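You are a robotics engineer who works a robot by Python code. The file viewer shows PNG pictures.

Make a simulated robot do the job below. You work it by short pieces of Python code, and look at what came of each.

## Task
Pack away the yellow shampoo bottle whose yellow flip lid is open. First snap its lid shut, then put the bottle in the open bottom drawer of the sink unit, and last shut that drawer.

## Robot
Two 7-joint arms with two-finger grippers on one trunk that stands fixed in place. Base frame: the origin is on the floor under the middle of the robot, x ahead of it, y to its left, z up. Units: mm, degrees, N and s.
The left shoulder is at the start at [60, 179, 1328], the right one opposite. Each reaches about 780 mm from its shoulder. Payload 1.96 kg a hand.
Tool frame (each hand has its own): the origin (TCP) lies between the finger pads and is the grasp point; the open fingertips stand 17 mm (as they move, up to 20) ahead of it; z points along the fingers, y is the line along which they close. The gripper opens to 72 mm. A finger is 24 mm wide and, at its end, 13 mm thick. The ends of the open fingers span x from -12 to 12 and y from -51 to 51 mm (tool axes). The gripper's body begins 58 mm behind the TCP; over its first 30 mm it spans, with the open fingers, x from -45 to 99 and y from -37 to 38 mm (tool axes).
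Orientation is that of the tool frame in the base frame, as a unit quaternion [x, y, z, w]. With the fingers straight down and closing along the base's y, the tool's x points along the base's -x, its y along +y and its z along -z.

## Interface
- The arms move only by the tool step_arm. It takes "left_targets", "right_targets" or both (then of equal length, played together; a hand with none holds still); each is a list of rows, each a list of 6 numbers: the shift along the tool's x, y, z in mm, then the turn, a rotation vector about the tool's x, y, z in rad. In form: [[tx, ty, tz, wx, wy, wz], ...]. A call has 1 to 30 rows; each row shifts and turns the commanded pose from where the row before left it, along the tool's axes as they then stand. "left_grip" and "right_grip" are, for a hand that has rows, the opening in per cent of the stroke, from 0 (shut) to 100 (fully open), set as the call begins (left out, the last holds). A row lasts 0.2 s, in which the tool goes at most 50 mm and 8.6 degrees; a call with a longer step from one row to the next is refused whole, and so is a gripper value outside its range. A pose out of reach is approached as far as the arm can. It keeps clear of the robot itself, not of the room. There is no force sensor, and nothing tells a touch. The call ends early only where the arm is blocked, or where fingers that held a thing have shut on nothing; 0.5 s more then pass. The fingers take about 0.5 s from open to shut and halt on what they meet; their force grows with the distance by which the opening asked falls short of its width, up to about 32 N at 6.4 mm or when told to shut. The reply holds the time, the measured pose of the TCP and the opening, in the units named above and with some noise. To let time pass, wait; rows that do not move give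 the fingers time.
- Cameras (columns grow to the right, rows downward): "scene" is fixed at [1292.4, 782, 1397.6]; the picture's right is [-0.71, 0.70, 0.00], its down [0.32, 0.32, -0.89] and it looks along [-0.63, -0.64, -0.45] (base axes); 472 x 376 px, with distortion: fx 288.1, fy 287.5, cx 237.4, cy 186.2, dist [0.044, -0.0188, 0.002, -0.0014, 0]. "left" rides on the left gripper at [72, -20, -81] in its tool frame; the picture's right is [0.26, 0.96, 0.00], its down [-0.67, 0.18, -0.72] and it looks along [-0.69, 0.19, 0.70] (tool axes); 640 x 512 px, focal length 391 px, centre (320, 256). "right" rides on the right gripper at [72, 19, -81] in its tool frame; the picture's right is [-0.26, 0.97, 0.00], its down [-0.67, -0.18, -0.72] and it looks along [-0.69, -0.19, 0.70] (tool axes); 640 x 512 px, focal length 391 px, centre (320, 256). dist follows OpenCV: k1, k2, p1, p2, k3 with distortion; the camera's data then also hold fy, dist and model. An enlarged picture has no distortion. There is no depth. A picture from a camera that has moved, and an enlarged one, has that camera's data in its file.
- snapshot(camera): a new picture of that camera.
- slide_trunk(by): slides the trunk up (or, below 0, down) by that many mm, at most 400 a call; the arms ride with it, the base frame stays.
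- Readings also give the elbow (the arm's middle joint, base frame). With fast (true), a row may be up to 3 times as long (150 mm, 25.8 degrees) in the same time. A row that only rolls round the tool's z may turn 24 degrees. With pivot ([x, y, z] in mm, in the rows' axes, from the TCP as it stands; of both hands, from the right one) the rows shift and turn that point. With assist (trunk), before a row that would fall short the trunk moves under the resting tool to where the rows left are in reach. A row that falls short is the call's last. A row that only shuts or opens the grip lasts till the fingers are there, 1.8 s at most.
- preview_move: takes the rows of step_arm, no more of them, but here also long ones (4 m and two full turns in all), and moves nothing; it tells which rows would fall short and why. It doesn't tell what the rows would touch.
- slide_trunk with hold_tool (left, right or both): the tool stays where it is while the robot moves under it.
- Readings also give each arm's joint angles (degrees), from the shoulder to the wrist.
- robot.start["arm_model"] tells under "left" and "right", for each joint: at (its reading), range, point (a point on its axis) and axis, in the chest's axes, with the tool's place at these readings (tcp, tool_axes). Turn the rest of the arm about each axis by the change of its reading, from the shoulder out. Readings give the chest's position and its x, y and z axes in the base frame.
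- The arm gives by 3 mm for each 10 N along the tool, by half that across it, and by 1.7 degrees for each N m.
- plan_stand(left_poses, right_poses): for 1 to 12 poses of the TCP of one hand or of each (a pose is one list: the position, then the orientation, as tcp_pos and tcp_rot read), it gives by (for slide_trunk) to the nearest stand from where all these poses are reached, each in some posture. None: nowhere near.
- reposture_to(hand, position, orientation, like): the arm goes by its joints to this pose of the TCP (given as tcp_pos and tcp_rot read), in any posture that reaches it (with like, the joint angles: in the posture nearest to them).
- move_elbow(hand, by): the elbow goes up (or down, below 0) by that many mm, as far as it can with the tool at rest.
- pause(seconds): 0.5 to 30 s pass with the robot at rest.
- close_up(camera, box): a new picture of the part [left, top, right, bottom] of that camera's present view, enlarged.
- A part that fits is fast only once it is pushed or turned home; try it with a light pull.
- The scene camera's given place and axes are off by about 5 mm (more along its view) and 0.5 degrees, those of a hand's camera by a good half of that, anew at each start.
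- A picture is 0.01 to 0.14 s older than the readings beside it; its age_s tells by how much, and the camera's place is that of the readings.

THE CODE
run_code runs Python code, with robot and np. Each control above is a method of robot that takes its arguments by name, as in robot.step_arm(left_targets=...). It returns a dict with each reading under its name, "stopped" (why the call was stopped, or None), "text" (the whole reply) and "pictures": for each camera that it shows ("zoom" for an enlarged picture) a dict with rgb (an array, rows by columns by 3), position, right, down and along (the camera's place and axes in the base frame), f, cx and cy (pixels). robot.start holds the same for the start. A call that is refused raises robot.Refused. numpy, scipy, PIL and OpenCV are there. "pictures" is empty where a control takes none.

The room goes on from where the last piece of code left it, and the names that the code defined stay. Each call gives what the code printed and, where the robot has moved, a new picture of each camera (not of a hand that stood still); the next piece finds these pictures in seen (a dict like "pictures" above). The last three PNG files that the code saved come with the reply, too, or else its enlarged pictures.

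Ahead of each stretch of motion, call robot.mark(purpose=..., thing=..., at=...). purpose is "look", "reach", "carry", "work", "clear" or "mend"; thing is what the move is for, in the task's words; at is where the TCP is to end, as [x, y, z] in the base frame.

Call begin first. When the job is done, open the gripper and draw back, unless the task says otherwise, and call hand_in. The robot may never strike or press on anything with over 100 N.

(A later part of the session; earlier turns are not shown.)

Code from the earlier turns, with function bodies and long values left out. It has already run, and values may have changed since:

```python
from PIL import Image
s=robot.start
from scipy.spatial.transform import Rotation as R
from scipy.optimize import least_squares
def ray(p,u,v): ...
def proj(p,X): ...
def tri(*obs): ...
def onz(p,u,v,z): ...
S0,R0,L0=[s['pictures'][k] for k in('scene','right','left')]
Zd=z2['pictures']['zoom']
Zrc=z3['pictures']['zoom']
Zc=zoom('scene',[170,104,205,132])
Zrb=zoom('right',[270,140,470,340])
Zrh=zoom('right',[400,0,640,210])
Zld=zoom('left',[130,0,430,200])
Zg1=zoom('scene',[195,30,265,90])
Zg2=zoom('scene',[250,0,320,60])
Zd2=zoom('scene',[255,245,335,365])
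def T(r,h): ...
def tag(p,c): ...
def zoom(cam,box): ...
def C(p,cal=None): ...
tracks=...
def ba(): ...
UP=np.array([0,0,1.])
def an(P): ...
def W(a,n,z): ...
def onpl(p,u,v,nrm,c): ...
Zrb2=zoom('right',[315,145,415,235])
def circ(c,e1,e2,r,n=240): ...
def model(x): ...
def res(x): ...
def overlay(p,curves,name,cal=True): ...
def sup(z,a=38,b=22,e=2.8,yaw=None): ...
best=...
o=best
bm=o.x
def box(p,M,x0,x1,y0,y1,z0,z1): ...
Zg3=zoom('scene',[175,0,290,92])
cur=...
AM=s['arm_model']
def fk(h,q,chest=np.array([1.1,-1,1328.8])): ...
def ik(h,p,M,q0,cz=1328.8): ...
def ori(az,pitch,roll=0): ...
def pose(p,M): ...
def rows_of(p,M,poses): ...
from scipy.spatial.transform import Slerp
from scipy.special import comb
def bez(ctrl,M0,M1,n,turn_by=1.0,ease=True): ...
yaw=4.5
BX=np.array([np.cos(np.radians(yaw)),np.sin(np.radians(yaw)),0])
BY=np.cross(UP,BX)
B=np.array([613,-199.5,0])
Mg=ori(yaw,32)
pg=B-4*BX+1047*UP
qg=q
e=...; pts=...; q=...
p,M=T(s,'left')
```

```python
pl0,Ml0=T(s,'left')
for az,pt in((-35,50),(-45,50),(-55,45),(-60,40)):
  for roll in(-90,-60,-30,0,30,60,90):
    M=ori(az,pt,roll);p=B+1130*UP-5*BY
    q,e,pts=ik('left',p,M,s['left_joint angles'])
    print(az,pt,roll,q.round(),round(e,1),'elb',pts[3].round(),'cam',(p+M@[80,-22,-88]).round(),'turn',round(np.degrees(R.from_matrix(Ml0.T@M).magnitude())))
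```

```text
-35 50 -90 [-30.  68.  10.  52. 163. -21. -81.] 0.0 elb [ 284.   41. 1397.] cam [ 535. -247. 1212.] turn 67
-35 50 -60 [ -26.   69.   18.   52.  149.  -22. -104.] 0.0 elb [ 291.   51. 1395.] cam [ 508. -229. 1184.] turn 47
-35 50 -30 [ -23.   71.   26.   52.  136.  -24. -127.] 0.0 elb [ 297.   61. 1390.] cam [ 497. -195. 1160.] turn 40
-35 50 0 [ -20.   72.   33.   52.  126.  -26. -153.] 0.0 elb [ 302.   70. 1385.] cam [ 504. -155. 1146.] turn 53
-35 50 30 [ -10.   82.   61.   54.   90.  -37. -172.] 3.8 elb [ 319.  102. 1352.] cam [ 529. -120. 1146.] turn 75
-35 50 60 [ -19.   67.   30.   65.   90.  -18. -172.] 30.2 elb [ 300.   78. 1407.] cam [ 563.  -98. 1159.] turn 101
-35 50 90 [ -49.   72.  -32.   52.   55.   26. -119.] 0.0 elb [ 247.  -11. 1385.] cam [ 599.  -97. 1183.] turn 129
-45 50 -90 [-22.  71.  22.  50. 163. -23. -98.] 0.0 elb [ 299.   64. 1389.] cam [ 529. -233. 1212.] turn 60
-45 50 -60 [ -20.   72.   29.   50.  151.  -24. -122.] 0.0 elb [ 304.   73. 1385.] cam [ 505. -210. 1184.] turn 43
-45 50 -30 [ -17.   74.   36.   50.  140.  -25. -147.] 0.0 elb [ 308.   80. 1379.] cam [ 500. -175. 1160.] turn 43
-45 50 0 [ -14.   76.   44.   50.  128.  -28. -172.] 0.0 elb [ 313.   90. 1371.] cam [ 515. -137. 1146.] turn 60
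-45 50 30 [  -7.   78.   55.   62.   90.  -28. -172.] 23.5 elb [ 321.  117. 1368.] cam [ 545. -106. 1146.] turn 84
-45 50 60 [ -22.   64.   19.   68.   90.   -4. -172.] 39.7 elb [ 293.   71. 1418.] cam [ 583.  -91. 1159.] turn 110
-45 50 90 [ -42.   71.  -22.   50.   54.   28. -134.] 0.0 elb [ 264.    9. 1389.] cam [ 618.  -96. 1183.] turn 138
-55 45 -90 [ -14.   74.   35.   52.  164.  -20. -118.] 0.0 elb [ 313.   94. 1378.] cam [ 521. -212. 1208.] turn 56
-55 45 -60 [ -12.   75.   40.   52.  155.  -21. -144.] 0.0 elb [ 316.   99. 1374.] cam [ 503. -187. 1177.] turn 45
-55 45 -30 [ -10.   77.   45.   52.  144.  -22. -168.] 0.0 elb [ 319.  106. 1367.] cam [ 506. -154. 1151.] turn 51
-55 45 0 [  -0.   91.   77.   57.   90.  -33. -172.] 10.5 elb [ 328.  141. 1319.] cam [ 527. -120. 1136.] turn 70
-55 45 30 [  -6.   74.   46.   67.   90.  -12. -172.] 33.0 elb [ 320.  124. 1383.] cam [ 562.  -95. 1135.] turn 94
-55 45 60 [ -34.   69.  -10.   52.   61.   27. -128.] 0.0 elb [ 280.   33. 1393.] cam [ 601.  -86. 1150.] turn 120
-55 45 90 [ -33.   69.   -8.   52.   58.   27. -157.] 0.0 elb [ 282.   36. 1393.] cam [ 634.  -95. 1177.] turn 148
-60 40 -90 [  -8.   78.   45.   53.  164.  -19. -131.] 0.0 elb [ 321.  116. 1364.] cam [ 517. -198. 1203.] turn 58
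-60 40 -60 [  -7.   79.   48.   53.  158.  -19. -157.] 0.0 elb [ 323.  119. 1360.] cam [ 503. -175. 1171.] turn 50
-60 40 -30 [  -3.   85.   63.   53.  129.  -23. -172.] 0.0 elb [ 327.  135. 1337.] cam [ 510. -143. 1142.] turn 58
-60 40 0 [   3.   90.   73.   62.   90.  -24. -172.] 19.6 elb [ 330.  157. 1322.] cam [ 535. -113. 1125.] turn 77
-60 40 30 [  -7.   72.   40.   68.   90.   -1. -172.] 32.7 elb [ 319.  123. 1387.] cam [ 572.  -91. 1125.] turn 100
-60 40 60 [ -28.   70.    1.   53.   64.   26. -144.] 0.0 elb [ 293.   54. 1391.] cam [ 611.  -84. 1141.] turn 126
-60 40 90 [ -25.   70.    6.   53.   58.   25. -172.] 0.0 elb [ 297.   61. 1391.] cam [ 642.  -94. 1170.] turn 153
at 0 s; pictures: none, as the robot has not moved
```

```python
from scipy.spatial import cKDTree
def bpts(x0,x1,y0,y1,z0,z1,st=6):
    g=np.meshgrid(*[np.linspace(a,b,max(2,int(abs(b-a)/st)+1)) for a,b in((x0,x1),(y0,y1),(z0,z1))]);return np.stack([k.ravel() for k in g],1)
def cyl(p,q,r,st=8):
    d=q-p;L=np.linalg.norm(d);d=d/L;e1=np.cross(d,[.3,.5,.81]);e1/=np.linalg.norm(e1);e2=np.cross(d,e1)
    return np.vstack([circ(p+d*t,e1,e2,r,30) for t in np.linspace(0,L,int(L/st)+2)])
def handpts(h,w):
    sy=20 if h=='right' else -20
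    return np.vstack([bpts(-12,12,-w/2-14,w/2+14,-15,18),bpts(-13,13,-36,36,-58,-30),bpts(-22,24,-37,37,-84,-58),bpts(-45,-22,-16,16,-92,-57),
      cyl(np.array([0,0,-84.]),np.array([0,0,-125.]),36),cyl(np.array([0,0,-120.]),np.array([0,0,-225.]),42),bpts(62,99,sy-18,sy+22,-108,-70),bpts(30,70,0,sy,-100,-88)])
def armpts(h,p,M,q0,w,cz=1328.8):
    q,e,pts=ik(h,p,M,q0,cz)
    return np.vstack([p+handpts(h,w)@M.T,cyl(pts[5],pts[3],48),cyl(pts[3],pts[1],55)]),q,e
RP,_,_=armpts('right',pg,Mg,qg,45);tr=cKDTree(RP)
H=B+19.5*BY+1105*UP
def ball(th,rad=28):
    th=np.radians(th);return H+rad*(-BY*np.cos(th)+UP*np.sin(th))+16.5*(BY*np.sin(th)+UP*np.cos(th))
for az,pt,roll in((-45,50,-90),(-55,50,-90),(-55,45,-90),(-60,45,-90),(-65,40,-90),(-65,45,-90),(-70,40,-90),(-60,45,-105),(-55,50,-120),(-55,50,-180)):
    M=ori(az,pt,roll);lo=-np.sign(M[2,1]);out=[]
    for th in(90,45,0,-12):
        p=ball(th)-M@[0,7*lo,13]
        LP,q,e=armpts('left',p,M,s['left_joint angles'],0);d,i=tr.query(LP);out.append(round(d.min()))
    print(az,pt,roll,out,q.round(),round(e,1),(M.T@(LP[d.argmin()]-p)).round(),(Mg.T@(RP[i[d.argmin()]]-pg)).round())
```

```text
-45 50 -90 [25, 22, 11, 6] [-23.  71.  22.  50. 162. -23. -98.] 0.0 [ 13.  36. -30.] [-45.  16. -78.]
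-55 50 -90 [25, 21, 15, 12] [ -17.   76.   34.   45.  160.  -29. -114.] 0.0 [ 13.  36. -30.] [-45.  16. -71.]
-55 45 -90 [25, 21, 13, 11] [ -14.   74.   35.   52.  164.  -20. -118.] 0.0 [ 99.   2. -95.] [ -53.    1. -183.]
-60 45 -90 [25, 21, 14, 11] [ -12.   77.   40.   49.  164.  -25. -126.] 0.0 [ 99.   2. -76.] [ -45.    1. -170.]
-65 40 -90 [25, 21, 12, 8] [  -7.   81.   50.   49.  164.  -24. -139.] 0.0 [ 99.   2. -70.] [ -41.    9. -157.]
-65 45 -90 [26, 21, 15, 13] [ -11.   80.   45.   44.  164.  -30. -134.] 0.0 [ 99.   2. -70.] [ -45.    1. -170.]
-70 40 -90 [26, 21, 15, 12] [  -7.   84.   54.   44.  164.  -31. -146.] 0.0 [ 99.   2. -70.] [ -38.   18. -158.]
-60 45 -105 [24, 23, 15, 9] [ -12.   77.   40.   48.  164.  -25. -112.] 0.0 [ 13.  36. -30.] [-45.  16. -71.]
-55 50 -120 [25, 25, 15, 10] [-18.  75.  32.  44. 164. -29. -86.] 0.0 [  7.  36. -30.] [-45.  16. -78.]
-55 50 -180 [30, 22, 16, 13] [-17.  75.  32.  46. 164. -28. -27.] 0.0 [-13.  36. -30.] [-45.   3. -85.]
at 0 s; pictures: none, as the robot has not moved
```

```python
Mp=ori(-55,50,-90);lo=-np.sign(Mp[2,1]);tipoff=Mp@[0,7*lo,13]
pr0,Mr0=T(s,'right')
pre=pg-65*Mg[:,2]
rp=bez([pr0,pre-70*Mg[:,2],pre],Mr0,Mg,14)
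lpre=ball(80)+45*BY+12*UP-tipoff
lp=bez([pl0,lpre+110*BY+45*UP-20*BX,lpre],Ml0,Mp,14)
rr,lr=rows_of(pr0,Mr0,rp),rows_of(pl0,Ml0,lp)
for k in(rr,lr): k=np.array(k);print(np.linalg.norm(k[:,:3],axis=1).max(),np.degrees(np.linalg.norm(k[:,3:],axis=1).max()))
t1=robot.preview_move(left_targets=rows_of(pl0,Ml0,lp+[(ball(t)-tipoff,Mp) for t in(80,40,0,-15)]))['text'];t2=robot.preview_move(left_targets=lr,right_targets=rr)['text'];print(t1,t2,lpre)
CMD={'left':(pl0,Ml0),'right':(pr0,Mr0)}
def go(left=None,right=None,**kw):
    global last
    for h,ps in(('left',left),('right',right)):
        if ps: kw[h+'_targets']=rows_of(*CMD[h],ps)
    last=robot.step_arm(**kw)
    for h,ps in(('left',left),('right',right)):
        if ps:
            CMD[h]=ps[-1];p,M=T(last,h);print(h,'err',p-ps[-1][0],np.degrees(R.from_matrix(M@ps[-1][1].T).as_rotvec()))
    print(last['text']);return last
if 'every row' in t1 and 'every row' in t2:
    robot.mark(purpose='reach',thing='yellow shampoo bottle',at=[float(v) for v in pg])
    go(left=lp,right=rp,left_grip=0,right_grip=100)
```

```text
22.681991325807413 5.568807065062822
38.507265930336146 5.052387721406205
every row is in reach every row is in reach [ 605.329 -121.394 1161.898]
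left err [-1.529 -2.006  0.902] [-0.102  0.009  0.149]
right err [-0.059  0.139 -0.045] [-0.047 -0.111  0.323]
time_s: 4.2
left_tcp_pos: [603.8, -123.4, 1162.8]
left_tcp_rot: [-0.284, 0.896, -0.327, 0.103]
left_grip_width: 0.0
left_joint angles: [7.8, 67.6, 54.8, 72.1, 131.8, -27.0, -100.1]
left_elbow: [321.2, 186.4, 1413.5]
right_tcp_pos: [554.0, -204.0, 1081.4]
right_tcp_rot: [-0.037, 0.873, 0.02, 0.485]
right_grip_width: 72.0
right_joint angles: [34.9, 54.9, 28.7, 117.2, -7.6, -41.1, -25.6]
right_elbow: [264.4, -300.3, 1457.1]
left joints allow a turn about the tool's z of: [80.0, -290.0]
right joints allow a turn about the tool's z of: [230.0, -260.0]
trunk travel left (down, up): [-873.0, 117.0]
chest position: [4.0, -0.4, 1327.9]
chest axes: [[1.0, 0.0, -0.0025], [0.0, 1.0, 0.0007], [0.0025, -0.0007, 1.0]]
at 4 s; pictures: scene, right, left
```

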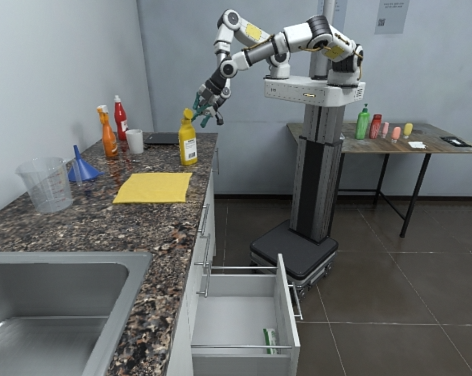

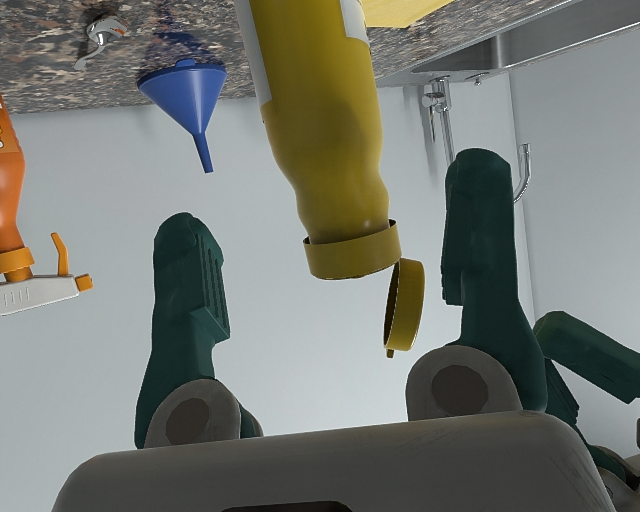

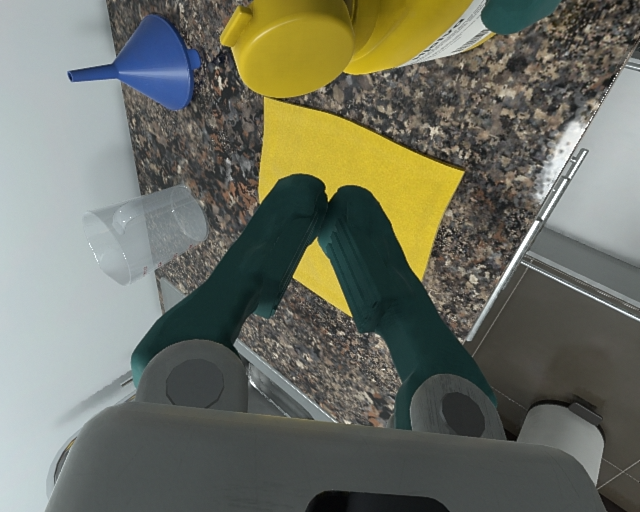

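```python
R1=tag(seen['right'],'right');L1=tag(seen['left'],'left');r1=last
cur=list(model(bm).values())+[sup(z,37,22.5,2.6) for z in(980,1020,1045)]
p,M=T(last,'left')
tips=[circ(p+M@[0,sy*7,13],M[:,1],M[:,2],6.5) for sy in(-1,1)]
Zr1=zoom('right',[280,200,450,370])
overlay(R1,cur+tips,'a.png');overlay(L1,cur+tips,'b.png');overlay(Zr1,cur,'c.png')
```

```text
at 4 s; pictures: a.png, b.png, c.png
```

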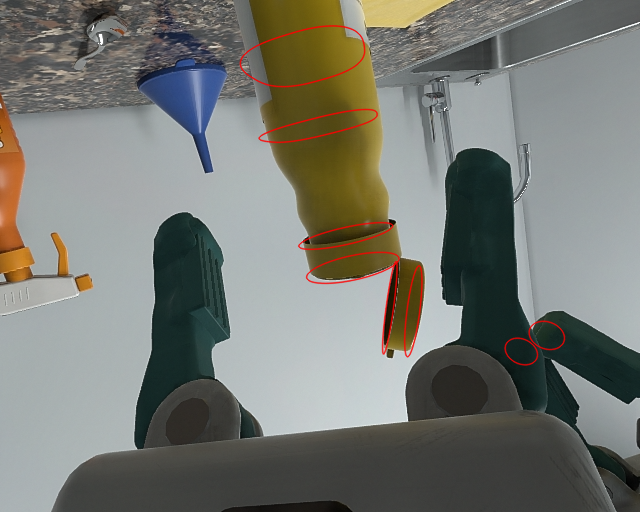

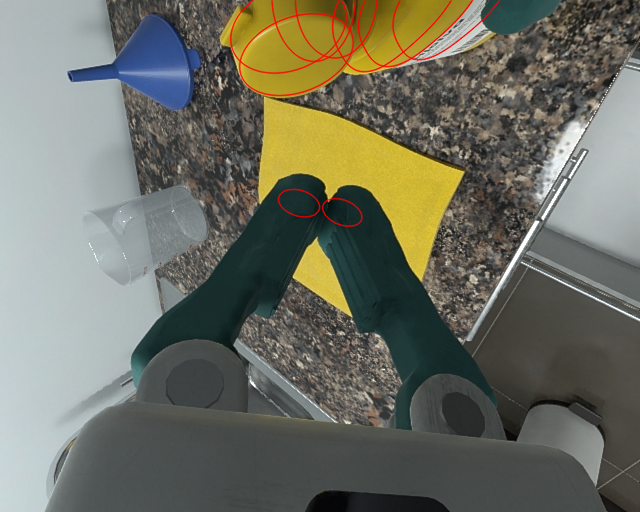

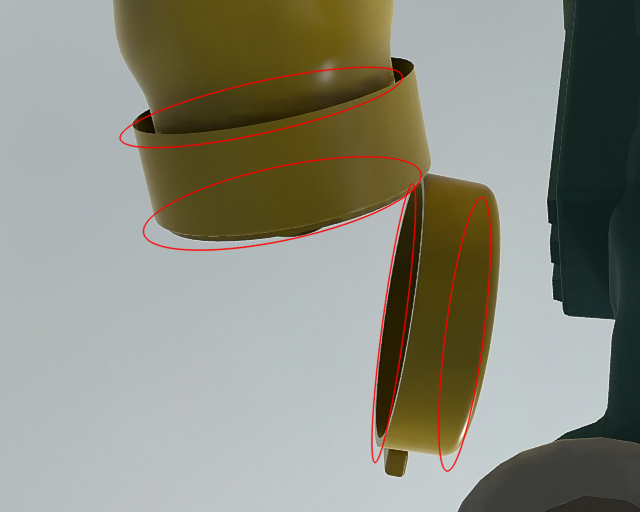

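```python
B=np.array([613,-198.8,0]);pg=B-4*BX+1045*UP
robot.mark(purpose='reach',thing='yellow shampoo bottle',at=[float(v) for v in pg])
go(right=bez([CMD['right'][0],pg],Mg,Mg,5))
go(right=[(pg,Mg)],right_grip=57)
Z=zoom('scene',[160,85,240,170])
```

```text
right err [-0.312 -0.086  0.   ] [ 0.009 -0.109  0.223]
time_s: 5.7
left_tcp_pos: [604.0, -123.0, 1162.7]
left_tcp_rot: [-0.284, 0.896, -0.327, 0.103]
left_grip_width: 0.0
left_joint angles: [7.9, 67.6, 54.8, 72.3, 131.8, -27.0, -100.1]
left_elbow: [317.9, 186.5, 1413.6]
right_tcp_pos: [608.7, -199.2, 1045.0]
right_tcp_rot: [-0.036, 0.873, 0.02, 0.485]
right_grip_width: 72.0
right_joint angles: [28.7, 65.7, 26.8, 100.2, -6.8, -36.0, -26.4]
right_elbow: [294.5, -286.2, 1412.3]
right joints allow a turn about the tool's z of: [210.0, -260.0]
trunk travel left (down, up): [-873.0, 117.0]
chest position: [4.4, -0.4, 1327.9]
chest axes: [[1.0, 0.0, -0.0028], [0.0, 1.0, 0.0007], [0.0028, -0.0007, 1.0]]
right err [-0.512 -0.186 -0.2  ] [0.003 0.047 0.221]
time_s: 6.5
left_tcp_pos: [604.1, -123.1, 1162.6]
left_tcp_rot: [-0.284, 0.896, -0.327, 0.103]
left_grip_width: 0.0
left_joint angles: [7.9, 67.6, 54.8, 72.3, 131.8, -27.0, -100.2]
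left_elbow: [322.0, 182.6, 1413.8]
right_tcp_pos: [608.5, -199.3, 1044.8]
right_tcp_rot: [-0.036, 0.874, 0.02, 0.484]
right_grip_width: 42.8
right_joint angles: [28.7, 65.7, 26.8, 100.1, -6.8, -35.8, -26.4]
right_elbow: [294.5, -286.2, 1412.3]
right joints allow a turn about the tool's z of: [210.0, -260.0]
trunk travel left (down, up): [-873.0, 117.0]
chest position: [4.5, -0.5, 1327.9]
chest axes: [[1.0, 0.0, -0.0029], [0.0, 1.0, 0.0008], [0.0029, -0.0008, 1.0]]
at 6 s; pictures: scene, right, 031_zoom.png
```

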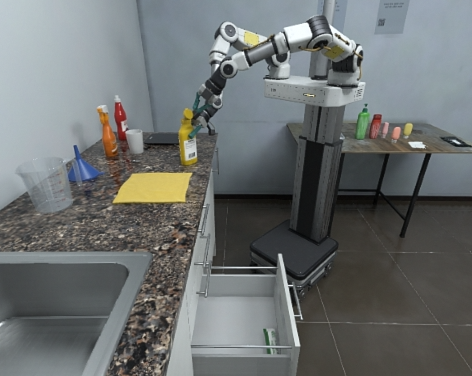

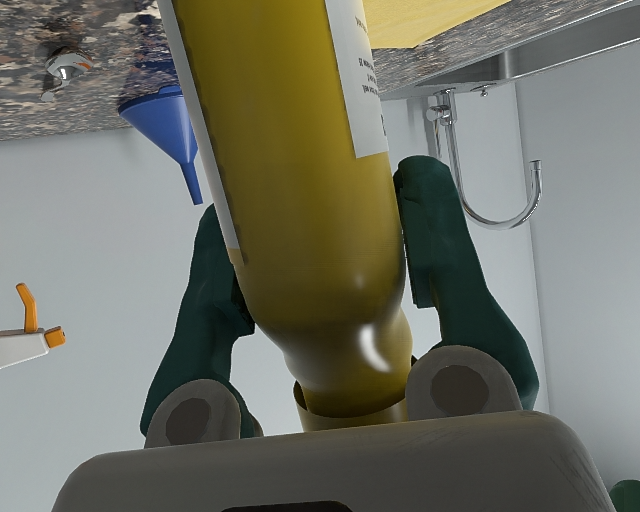

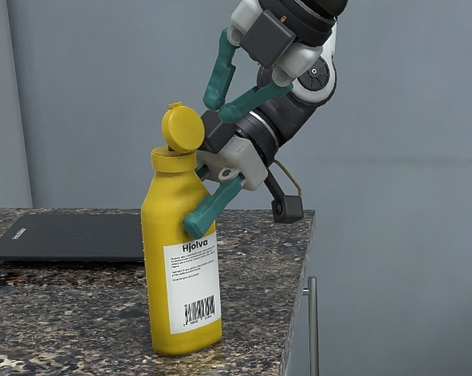

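```python
R2=tag(seen['right'],'right')
off=T(last,'left')[0]-CMD['left'][0];print(off)
H=B+19.5*BY+1104*UP
f=lambda P:(P-tipoff-off+1*BX,Mp)
p0=CMD['left'][0]+tipoff+off
path=[f(p0+(ball(85)-p0)*t) for t in(.3,.7,1)]+[f(ball(t,rad)) for t,rad in((70,27),(55,26),(41,26),(28,27),(16,28),(7,28.5))]
robot.mark(purpose='work',thing='yellow flip lid',at=[float(v) for v in ball(0)-tipoff])
go(left=path)
Za=zoom('scene',[170,100,210,132]);Zl=zoom('left',[240,90,480,282])
```

```text
[-1.229 -1.706  0.702]
left err [-0.34  -0.381  0.794] [-0.102  0.009  0.149]
time_s: 8.8
left_tcp_pos: [613.7, -201.7, 1138.4]
left_tcp_rot: [-0.284, 0.896, -0.327, 0.103]
left_grip_width: 0.0
left_joint angles: [-8.6, 78.3, 54.3, 50.3, 129.5, -32.0, -99.4]
left_elbow: [318.9, 113.8, 1362.4]
right_tcp_pos: [608.3, -199.5, 1044.8]
right_tcp_rot: [-0.036, 0.874, 0.02, 0.484]
right_grip_width: 42.8
right_joint angles: [28.7, 65.7, 26.8, 100.1, -6.7, -35.8, -26.4]
right_elbow: [294.5, -286.2, 1412.3]
left joints allow a turn about the tool's z of: [70.0, -280.0]
trunk travel left (down, up): [-873.0, 117.0]
chest position: [4.4, -0.8, 1327.9]
chest axes: [[1.0, 0.0, -0.0028], [0.0, 1.0, 0.001], [0.0028, -0.001, 1.0]]
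at 9 s; pictures: scene, left, 034_zoom.png, 035_zoom.png
```

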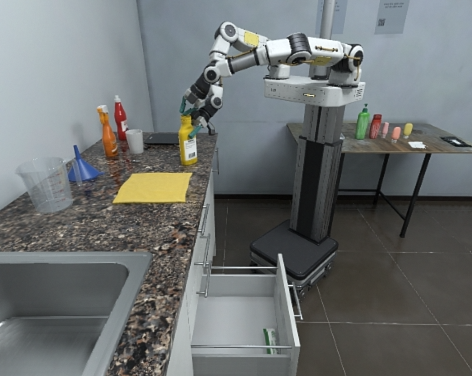

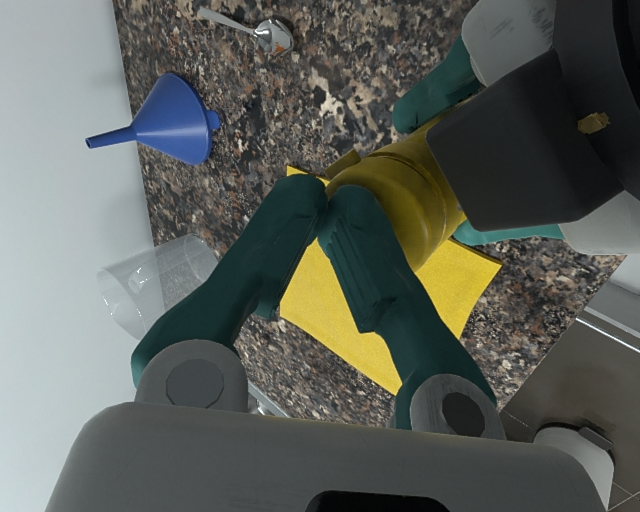

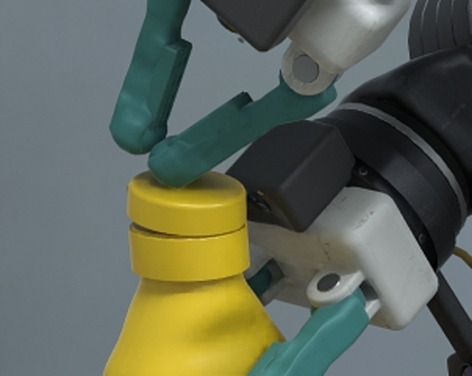

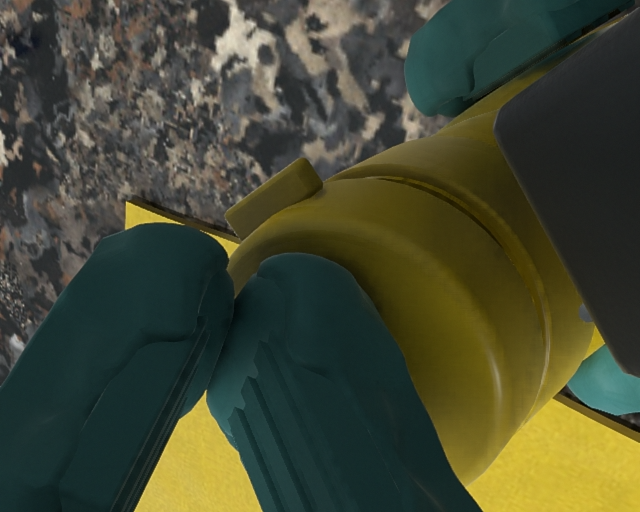

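```python
p0=CMD['left'][0];d=-10*UP-2.5*BY
robot.mark(purpose='work',thing='yellow flip lid',at=[float(v) for v in p0+d])
go(left=[(p0+d*t,Mp) for t in(.35,.7,1)])
Za=zoom('scene',[170,100,210,132]);Zl=zoom('left',[240,90,480,282])
```

```text
left err [-1.136 -1.389  7.294] [-0.166 -0.278  0.142]
time_s: 9.7
left_tcp_pos: [613.1, -205.2, 1134.9]
left_tcp_rot: [-0.283, 0.895, -0.328, 0.105]
left_grip_width: 0.0
left_joint angles: [-9.4, 79.5, 54.5, 48.6, 129.3, -31.9, -99.9]
left_elbow: [324.4, 106.5, 1358.5]
right_tcp_pos: [608.3, -199.8, 1044.8]
right_tcp_rot: [-0.035, 0.873, 0.02, 0.485]
right_grip_width: 42.8
right_joint angles: [28.8, 66.0, 26.8, 99.7, -7.0, -35.6, -26.3]
right_elbow: [297.0, -288.7, 1407.8]
left joints allow a turn about the tool's z of: [70.0, -280.0]
trunk travel left (down, up): [-873.0, 117.0]
chest position: [3.0, -1.3, 1328.8]
chest axes: [[1.0, 0.0, -0.0017], [0.0, 1.0, 0.0005], [0.0017, -0.0005, 1.0]]
at 10 s; pictures: scene, left, 038_zoom.png, 039_zoom.png
```

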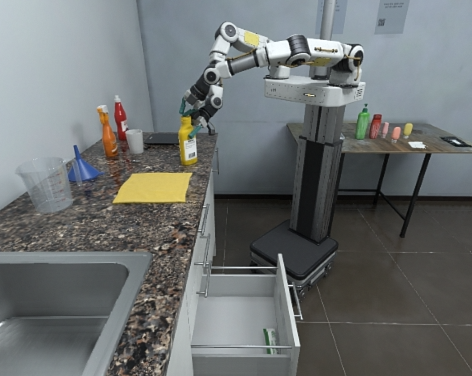

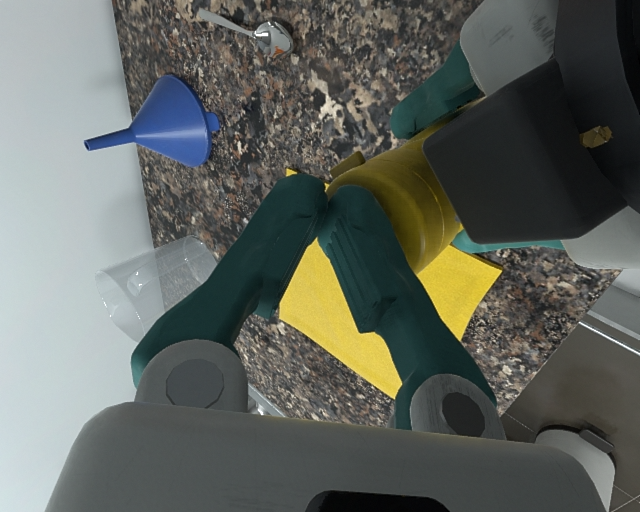

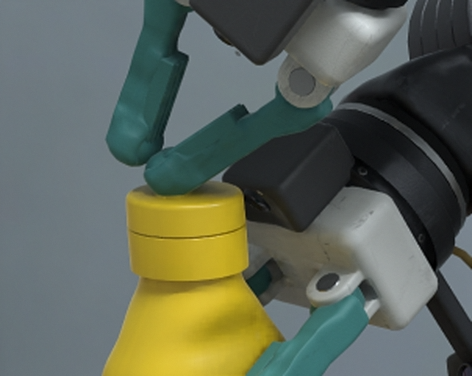

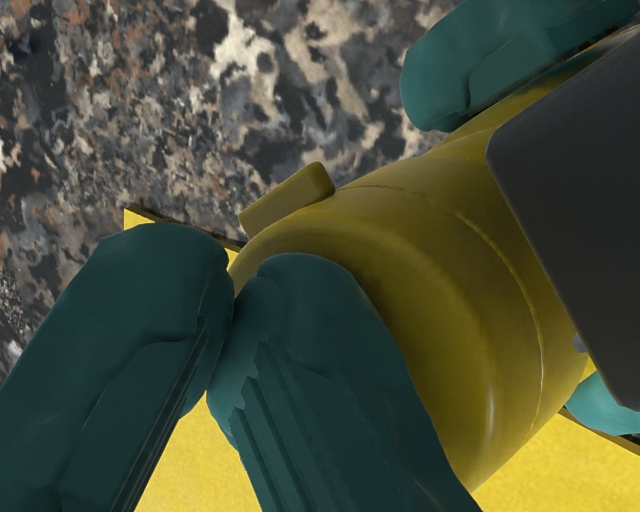

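```python
p0=CMD['left'][0];p1=p0+40*UP+35*BY-5*BX
robot.mark(purpose='clear',thing='yellow flip lid',at=[float(v) for v in p1])
go(left=bez([p0,p0+30*UP+3*BY,p1],Mp,Mp,4))
Za=zoom('scene',[170,104,205,132]);Zl=zoom('left',[260,30,480,206])
```

```text
left err [-0.706 -1.088  1.094] [-0.026 -0.234  0.121]
time_s: 11.0
left_tcp_pos: [605.8, -170.4, 1168.7]
left_tcp_rot: [-0.283, 0.896, -0.327, 0.105]
left_grip_width: 0.0
left_joint angles: [-1.2, 69.6, 53.2, 63.1, 132.2, -29.8, -97.8]
left_elbow: [321.7, 144.4, 1399.9]
right_tcp_pos: [608.4, -199.5, 1044.8]
right_tcp_rot: [-0.036, 0.874, 0.02, 0.484]
right_grip_width: 42.8
right_joint angles: [28.7, 65.6, 26.8, 100.1, -6.7, -35.8, -26.4]
right_elbow: [294.2, -288.4, 1412.2]
left joints allow a turn about the tool's z of: [80.0, -280.0]
trunk travel left (down, up): [-873.0, 117.0]
chest position: [3.3, -1.6, 1327.5]
chest axes: [[1.0, 0.0, -0.0028], [0.0, 1.0, 0.0009], [0.0028, -0.0009, 1.0]]
at 11 s; pictures: scene, left, 042_zoom.png, 043_zoom.png
```

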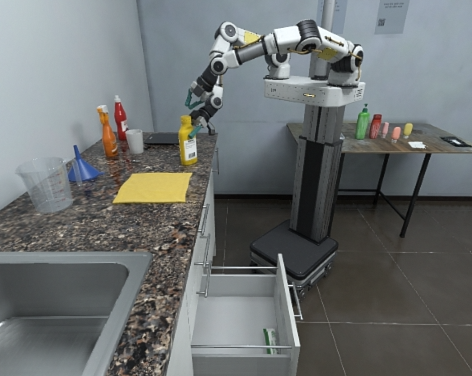

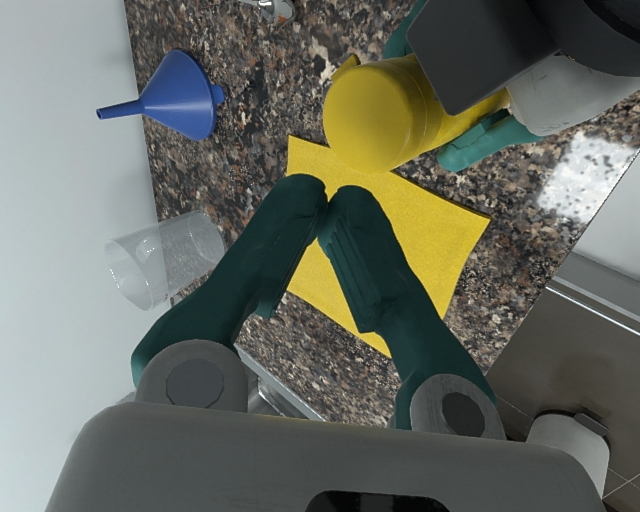

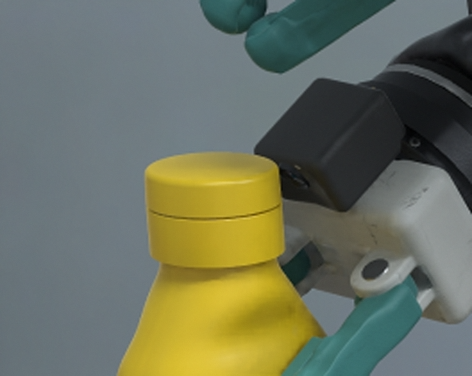

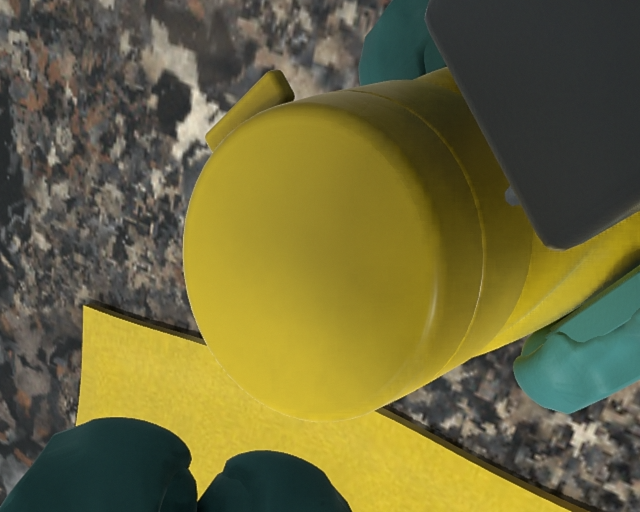

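```python
ql=last['left_joint angles'];qr=last['right_joint angles']
for a,az,pt in((570,-45,25),(570,-30,25),(540,-35,25),(540,-35,35),(520,-35,30)):
    q=ql
    for n in(-20,-130,-300,-505):
        q,e,pts=ik('left',W(a,n,420),ori(az,pt,-90),q,590);print(a,az,pt,n,q.round(),round(e,1),an(pts[3]).round(),an(pts[5]).round())
Mw=ori(-35,25,-90);pw=W(560,-30,1165)
Md=ori(27,32);pd=W(585,-340,1085)
pl=CMD['left'][0];pr=CMD['right'][0]
lp=bez([pl,pl+150*BY+50*UP-20*BX,pw+[60,-120,20],pw],Mp,Mw,18);lp+= [lp[-1]]*4
rp=[(pr,Mg)]*4
k=bez([pr,pr+70*UP,pr+55*UP-25*BX+40*BY,pd],Mg,Md,18);rp+=k
print(robot.preview_move(left_targets=rows_of(*CMD['left'],lp),right_targets=rows_of(*CMD['right'],rp))['text'])
q1,q2=ql,qr
for (a,Ma),(b,Mb) in zip(lp,rp):
    LP,q1,e1=armpts('left',a,Ma,q1,0);RP,q2,e2=armpts('right',b,Mb,q2,45)
    print(a.round(),b.round(),round(cKDTree(RP).query(LP)[0].min()),round(e1),round(e2))
```

```text
570 -45 25 -20 [ 111.   99.   81.  103.  143.  -53. -169.] 0.0 [304. 314. 543.] [570. 150. 500.]
570 -45 25 -130 [  96.   97.   79.  104.  140.  -38. -161.] 0.0 [361. 270. 551.] [570.  40. 500.]
570 -45 25 -300 [  65.   94.   78.   89.  140.  -23. -150.] 0.0 [431. 145. 567.] [ 570. -130.  500.]
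570 -45 25 -505 [   6.   99.   89.   14.  149.  -39. -162.] 0.8 [ 354. -109.  548.] [ 569. -334.  500.]
570 -30 25 -20 [ 72.  43.  19. 115.  75.  55. -61.] 0.0 [358. 168. 765.] [526. 145. 500.]
570 -30 25 -130 [ 62.  45.  27. 115.  89.  43. -65.] 0.0 [375. 130. 759.] [526.  35. 500.]
570 -30 25 -300 [ 40.  54.  33. 100. 109.  28. -71.] 0.0 [400.  45. 725.] [ 526. -135.  500.]
570 -30 25 -505 [  19.   92.   71.   47.  121.  -11. -110.] 0.0 [395. -63. 572.] [ 526. -340.  500.]
540 -35 25 -20 [ 121.   97.   77.  118.  137.  -39. -160.] 0.0 [262. 335. 549.] [510. 148. 500.]
540 -35 25 -130 [ 102.   90.   74.  119.  135.  -19. -149.] 0.0 [342. 292. 580.] [510.  38. 500.]
540 -35 25 -300 [  64.   79.   66.  104.  145.    1. -139.] 0.0 [430. 143. 630.] [ 510. -132.  500.]
540 -35 25 -505 [  20.   87.   63.   54.  149.   -8. -132.] 0.0 [400. -57. 592.] [ 510. -337.  500.]
540 -35 35 -20 [ 117.   86.   77.  120.  134.  -37. -152.] 0.0 [280. 331. 600.] [513. 132. 528.]
540 -35 35 -130 [  97.   78.   73.  119.  133.  -19. -138.] 0.0 [358. 272. 639.] [513.  22. 528.]
540 -35 35 -300 [  58.   67.   61.  102.  142.   -4. -123.] 0.0 [422. 111. 682.] [ 513. -148.  528.]
540 -35 35 -505 [  15.   82.   57.   48.  142.  -19. -117.] 0.0 [386. -77. 608.] [ 513. -353.  528.]
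520 -35 30 -20 [ 123.   91.   76.  124.  135.  -36. -155.] 0.0 [257. 340. 577.] [492. 140. 514.]
520 -35 30 -130 [ 101.   81.   72.  124.  134.  -16. -142.] 0.0 [345. 287. 621.] [492.  30. 514.]
520 -35 30 -300 [  60.   69.   61.  108.  148.    3. -132.] 0.0 [423. 123. 674.] [ 492. -140.  514.]
520 -35 30 -505 [  17.   79.   53.   58.  152.   -7. -122.] 0.0 [391. -67. 624.] [ 492. -345.  514.]
every row is in reach
[ 604. -157. 1172.] [ 609. -199. 1045.] 42 0 0
[ 599. -138. 1177.] [ 609. -199. 1045.] 53 0 0
[ 593. -114. 1182.] [ 609. -199. 1045.] 68 0 0
[ 585.  -84. 1186.] [ 609. -199. 1045.] 88 0 0
[ 575.  -51. 1190.] [ 609. -199. 1054.] 110 0 0
[ 564.  -14. 1193.] [ 608. -197. 1068.] 133 0 0
[ 552.   25. 1194.] [ 606. -187. 1083.] 155 0 0
[ 539.   66. 1194.] [ 604. -168. 1093.] 173 0 0
[ 525.  107. 1193.] [ 604. -144. 1097.] 190 0 0
[ 510.  148. 1191.] [ 605. -117. 1098.] 208 0 0
[ 496.  187. 1188.] [ 608.  -88. 1097.] 224 0 0
[ 481.  226. 1184.] [ 612.  -58. 1096.] 239 0 0
[ 467.  261. 1181.] [ 616.  -28. 1095.] 252 0 0
[ 454.  293. 1177.] [ 621.    3. 1094.] 263 0 0
[ 442.  322. 1173.] [ 626.   32. 1092.] 268 0 0
[ 431.  345. 1170.] [ 631.   60. 1091.] 271 0 0
[ 423.  363. 1167.] [ 636.   87. 1089.] 269 0 0
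[ 417.  375. 1165.] [ 641.  111. 1088.] 264 0 0
[ 417.  375. 1165.] [ 645.  132. 1087.] 249 0 0
[ 417.  375. 1165.] [ 649.  150. 1086.] 236 0 0
[ 417.  375. 1165.] [ 652.  164. 1085.] 226 0 0
[ 417.  375. 1165.] [ 654.  173. 1085.] 220 0 0
at 11 s; pictures: scene
```

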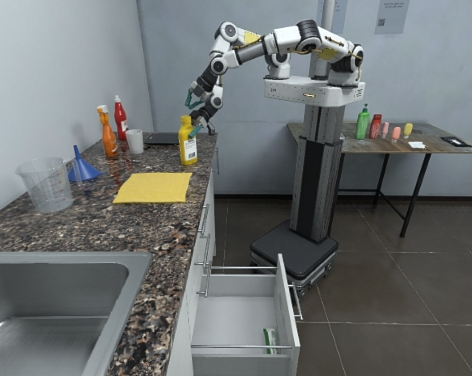

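```python
robot.mark(purpose='carry',thing='yellow shampoo bottle',at=[float(v) for v in pd])
go(left=lp,right=rp,right_grip=0)
Za=zoom('scene',[150,60,290,210])
```

```text
left err [-2.893 -0.967  1.9  ] [ 0.204  0.195 -0.137]
right err [-2.074 -1.841  2.   ] [-0.068  0.058 -0.186]
time_s: 16.7
left_tcp_pos: [414.3, 373.8, 1166.9]
left_tcp_rot: [-0.389, 0.75, -0.475, 0.247]
left_grip_width: 0.0
left_joint angles: [118.8, 101.4, 81.5, 115.8, 130.1, -42.0, -153.6]
left_elbow: [-39.4, 427.2, 1271.3]
right_tcp_pos: [652.0, 171.4, 1087.0]
right_tcp_rot: [-0.203, 0.851, 0.112, 0.471]
right_grip_width: 42.8
right_joint angles: [-23.5, 75.1, 15.5, 57.4, 37.8, -13.9, -49.3]
right_elbow: [302.7, -62.3, 1365.1]
left joints allow a turn about the tool's z of: [30.0, -350.0]
right joints allow a turn about the tool's z of: [240.0, -290.0]
trunk travel left (down, up): [-873.0, 117.0]
chest position: [2.4, 2.3, 1328.7]
chest axes: [[1.0, 0.0, -0.0019], [0.0, 1.0, -0.0018], [0.0019, 0.0018, 1.0]]
at 17 s; pictures: scene, right, left, 048_zoom.png
```

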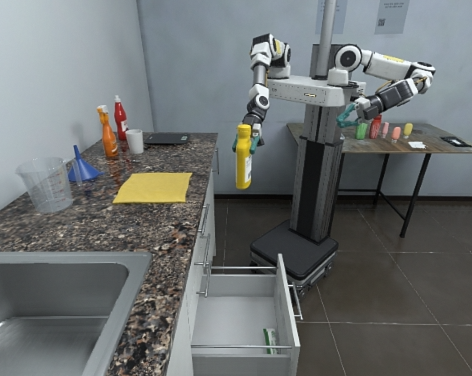

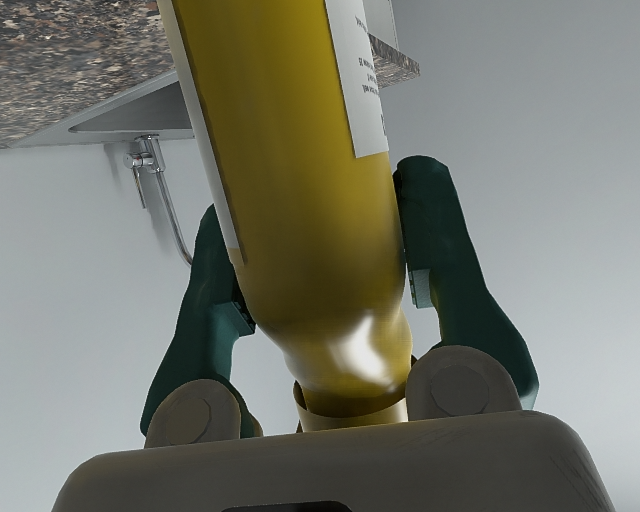

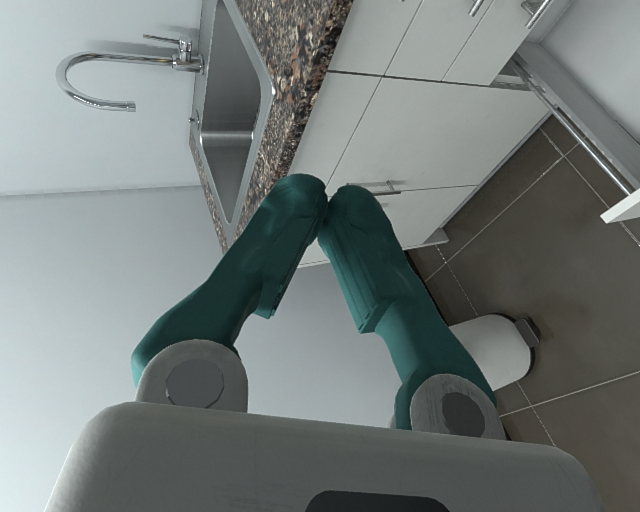

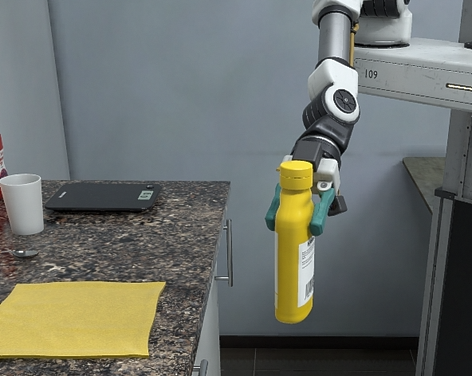

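```python
L2=tag(seen['left'],'left');Zl2=zoom('left',[440,0,640,240])
print('table leg',an(onz(C(S0),403,237,0)),'elbows',an(np.array(last['left_elbow'])),an(np.array(last['right_elbow'])))
def trunk(by,**kw):
    global last
    z0=last['chest position'][2];last=robot.slide_trunk(by=by,**kw);print(last['text'])
    for h in CMD:
        if kw.get('hold_tool') not in(h,'both'): CMD[h]=(CMD[h][0]+UP*(last['chest position'][2]-z0),CMD[h][1])
robot.mark(purpose='carry',thing='yellow shampoo bottle',at=[float(v) for v in W(585,-340,312)])
trunk(-400)
```

```text
table leg [-405.988  939.918    0.   ] elbows [ 274.216  329.936 1271.3  ] [ 169.988 -258.094 1365.1  ]
time_s: 21.9
left_tcp_pos: [415.8, 373.6, 765.4]
left_tcp_rot: [-0.389, 0.749, -0.476, 0.247]
left_grip_width: 0.0
left_joint angles: [118.6, 100.6, 81.3, 115.7, 131.2, -41.6, -154.2]
left_elbow: [-38.3, 425.5, 873.9]
right_tcp_pos: [651.7, 172.3, 686.4]
right_tcp_rot: [-0.206, 0.849, 0.116, 0.473]
right_grip_width: 42.8
right_joint angles: [-22.2, 75.4, 17.8, 57.6, 36.3, -14.4, -50.3]
right_elbow: [306.0, -69.7, 964.1]
trunk travel left (down, up): [-473.0, 517.0]
chest position: [0.7, 1.9, 928.2]
chest axes: [[1.0, 0.0, -0.002], [0.0, 1.0, -0.002], [0.002, 0.002, 1.0]]
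at 22 s; pictures: scene, right, left, 050_zoom.png
```

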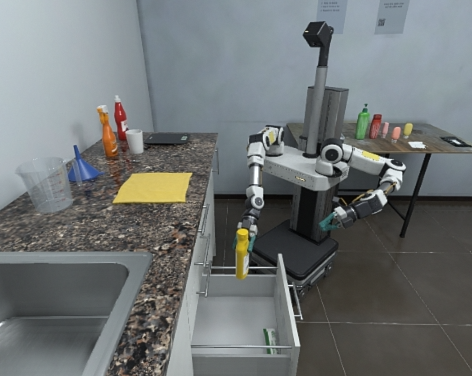

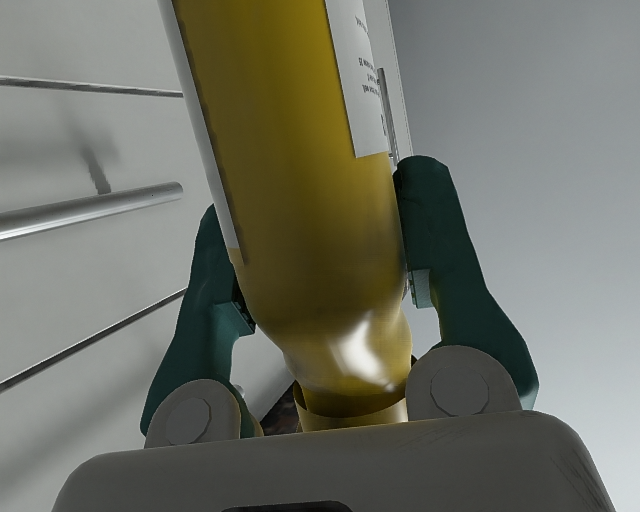

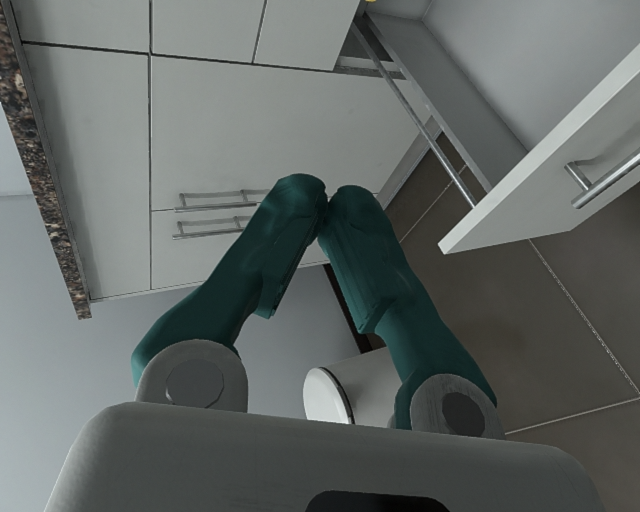

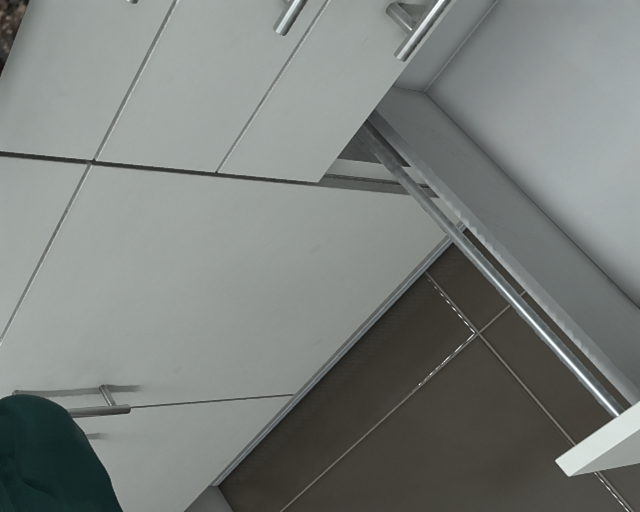

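```python
L3=tag(seen['left'],'left')
Zl3=zoom('left',[320,0,480,128]);Zl4=zoom('left',[430,110,640,278])
print('floor corner',[(an(a),b) for a,b in [tri((C(Zl2),425,92),(C(L3),421,20))]])
print('front corner',[(an(a),b) for a,b in [tri((C(Zl2),569,476),(C(L3),446,254),(C(Zld),609,75),(C(Zd),375,294))]])
print('upper front lower corner',[(an(a),b) for a,b in [tri((C(Zl2),319,181),(C(L3),333,70),(C(Zld),325,236))]])
print('handle end',[(an(a),b) for a,b in [tri((C(Zd2),256,236),(C(L3),576,204))]])
```

```text
floor corner [(array([ 768.942, -650.096,  194.652]), [1.6, 1.6])]
front corner [(array([ 813.321, -140.663,  438.543]), [2.2, 3.1, 2.4, 2.9])]
upper front lower corner [(array([ 813.206, -520.906,  443.13 ]), [1.5, 1.3, 2.9])]
handle end [(array([ 670.095, -102.172,  390.696]), [2.4, 2.4])]
at 22 s; pictures: 053_zoom.png, 054_zoom.png
```

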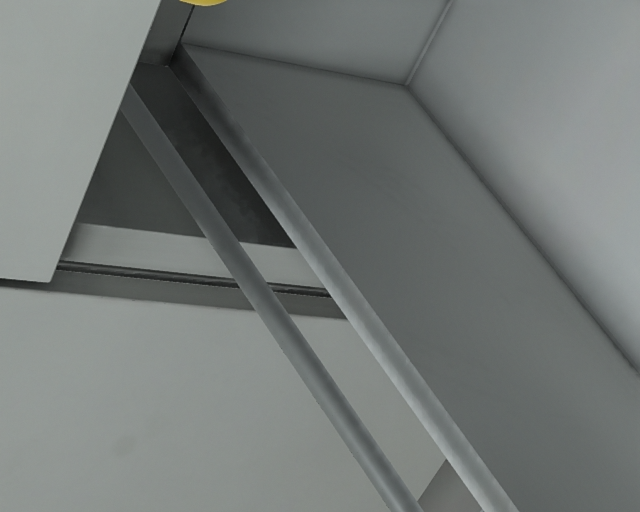

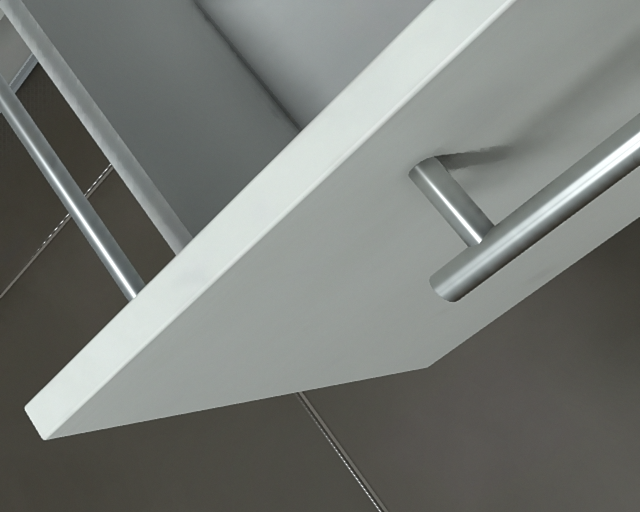

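```python
tracks[12]+= [(Zl2,569,476),(Zl4,45,439)]
tracks[13]+= [(Zl2,556,461),(Zl4,25,409)]
tracks[10]+= [(Zl2,401,56)]
tracks[9]+= [(Zl2,280,31)]
tracks[4]+= [(L1,465,171)]
tracks[6]+= [(L1,262,205)][:0]
tracks+=[[(Zl2,425,92),(Zl3,407,84)],[(Zl2,319,181),(Zl3,51,282),(Zld,325,236)],[(Zd2,256,236),(Zl4,442,288)]]
X=ba()
for t,P in list(zip(tracks,X)): print(P,an(P),tri(*[(C(p),u,v) for p,u,v in t])[1])
ac=(an(X[10])[0]+an(X[11])[0])/2;print('centre',ac)
for z in(180,185,190,195):
    print(z,'near wall',ac-an(onz(C(Zd),200,159,z))[0],'far wall',[round(an(onz(C(p),u,v,z))[0]-ac,1) for p,u,v in((Zl3,407,84),(Zl3,639,376),(Zl4,298,128),(Zl2,639,307),(Zld,440,62),(Zrh,350,122))])
```

```text
{'scene': array([ 1.674,  3.664,  2.653, -0.23 ,  0.199, -0.287]), 'right': array([ 2.972, -1.472, -1.16 ,  0.189, -0.049,  0.069]), 'left': array([-1.5  , -1.481, -2.779,  0.01 ,  0.238, -0.045])} 16.2470092976643
[ 604.214 -189.214 1145.859] [ 293.449 -561.038 1145.859] [1.0, 1.0]
[ 618.623 -189.503 1147.81 ] [ 303.433 -571.432 1147.81 ] [0.2, 0.2]
[ 611.151 -176.029 1128.014] [ 307.678 -556.62  1128.014] [0.4, 0.4]
[ 612.758 -197.73  1103.857] [ 293.469 -573.102 1103.857] [0.4, 0.4]
[671.857 -95.757 915.395] [ 407.364 -542.785  915.395] [0.5, 0.9, 0.9, 0.4]
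[830.011  74.459 913.88 ] [ 639.557 -534.256  913.88 ] [0.6, 0.6]
[999.144 -79.651 915.434] [ 650.18  -762.823  915.434] [0.7, 1.1, 1.1]
[674.19   -4.261 804.303] [ 473.711 -479.737  804.303] [0.7, 0.7]
[811.674 133.818 806.531] [ 668.564 -479.317  806.531] [0.3, 0.3]
[811.912 134.237 660.671] [ 669.029 -479.188  660.671] [0.5, 0.4, 1.2, 0.5]
[811.312 133.926 515.085] [ 668.384 -478.984  515.085] [0.2, 1.3, 0.5, 0.7]
[673.187  -3.994 516.588] [ 473.191 -478.839  516.588] [0.0, 0.0]
[671.72  475.395 439.234] [ 811.133 -138.822  439.234] [1.1, 0.3, 0.4, 0.5]
[683.416 463.914 439.502] [ 811.285 -155.211  439.502] [0.5, 0.6, 0.6, 0.6]
[658.883 437.185 380.586] [ 775.038 -156.764  380.586] [1.5, 1.5]
[1003.815   81.037  187.439] [ 767.106 -652.503  187.439] [0.4, 0.4]
[937.654 207.358 445.229] [ 809.646 -516.397  445.229] [0.8, 0.6, 0.3]
[544.243 402.211 392.087] [ 669.243 -100.432  392.087] [0.1, 0.1]
centre 570.7875205998989
180 near wall 205.57318958929613 far wall [np.float64(199.5), np.float64(201.7), np.float64(200.6), np.float64(198.7), np.float64(204.2), np.float64(203.7)]
185 near wall 201.03588021146066 far wall [np.float64(197.2), np.float64(199.3), np.float64(198.3), np.float64(197.3), np.float64(202.9), np.float64(200.8)]
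190 near wall 196.49857083362508 far wall [np.float64(194.8), np.float64(197.0), np.float64(196.0), np.float64(195.8), np.float64(201.6), np.float64(197.9)]
195 near wall 191.96126145578984 far wall [np.float64(192.5), np.float64(194.7), np.float64(193.7), np.float64(194.4), np.float64(200.3), np.float64(195.0)]
at 22 s; pictures: none, as the robot has not moved
```

```python
robot.mark(purpose='carry',thing='yellow shampoo bottle',at=[float(v) for v in W(583,-339,320)])
trunk(-350)
Za=zoom('scene',[180,245,330,365])
p,M=T(last,'right');print(an(p),np.degrees(R.from_matrix(M@Md.T).as_rotvec()))
```

```text
time_s: 26.9
left_tcp_pos: [414.1, 373.3, 418.3]
left_tcp_rot: [-0.39, 0.749, -0.476, 0.247]
left_grip_width: 0.0
left_joint angles: [118.7, 100.8, 81.3, 115.8, 131.0, -41.6, -154.1]
left_elbow: [-36.5, 426.5, 523.0]
right_tcp_pos: [651.6, 171.8, 336.9]
right_tcp_rot: [-0.206, 0.849, 0.116, 0.473]
right_grip_width: 42.8
right_joint angles: [-22.6, 75.5, 16.9, 57.4, 35.8, -14.1, -49.1]
right_elbow: [307.0, -65.5, 612.0]
trunk travel left (down, up): [-123.0, 867.0]
chest position: [0.9, 0.2, 577.4]
chest axes: [[1.0, 0.0, -0.0019], [0.0, 1.0, -0.002], [0.0019, 0.002, 1.0]]
[ 582.232 -339.27   336.9  ] [ 0.233 -0.191  0.344]
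at 27 s; pictures: scene, right, left, 056_zoom.png
```

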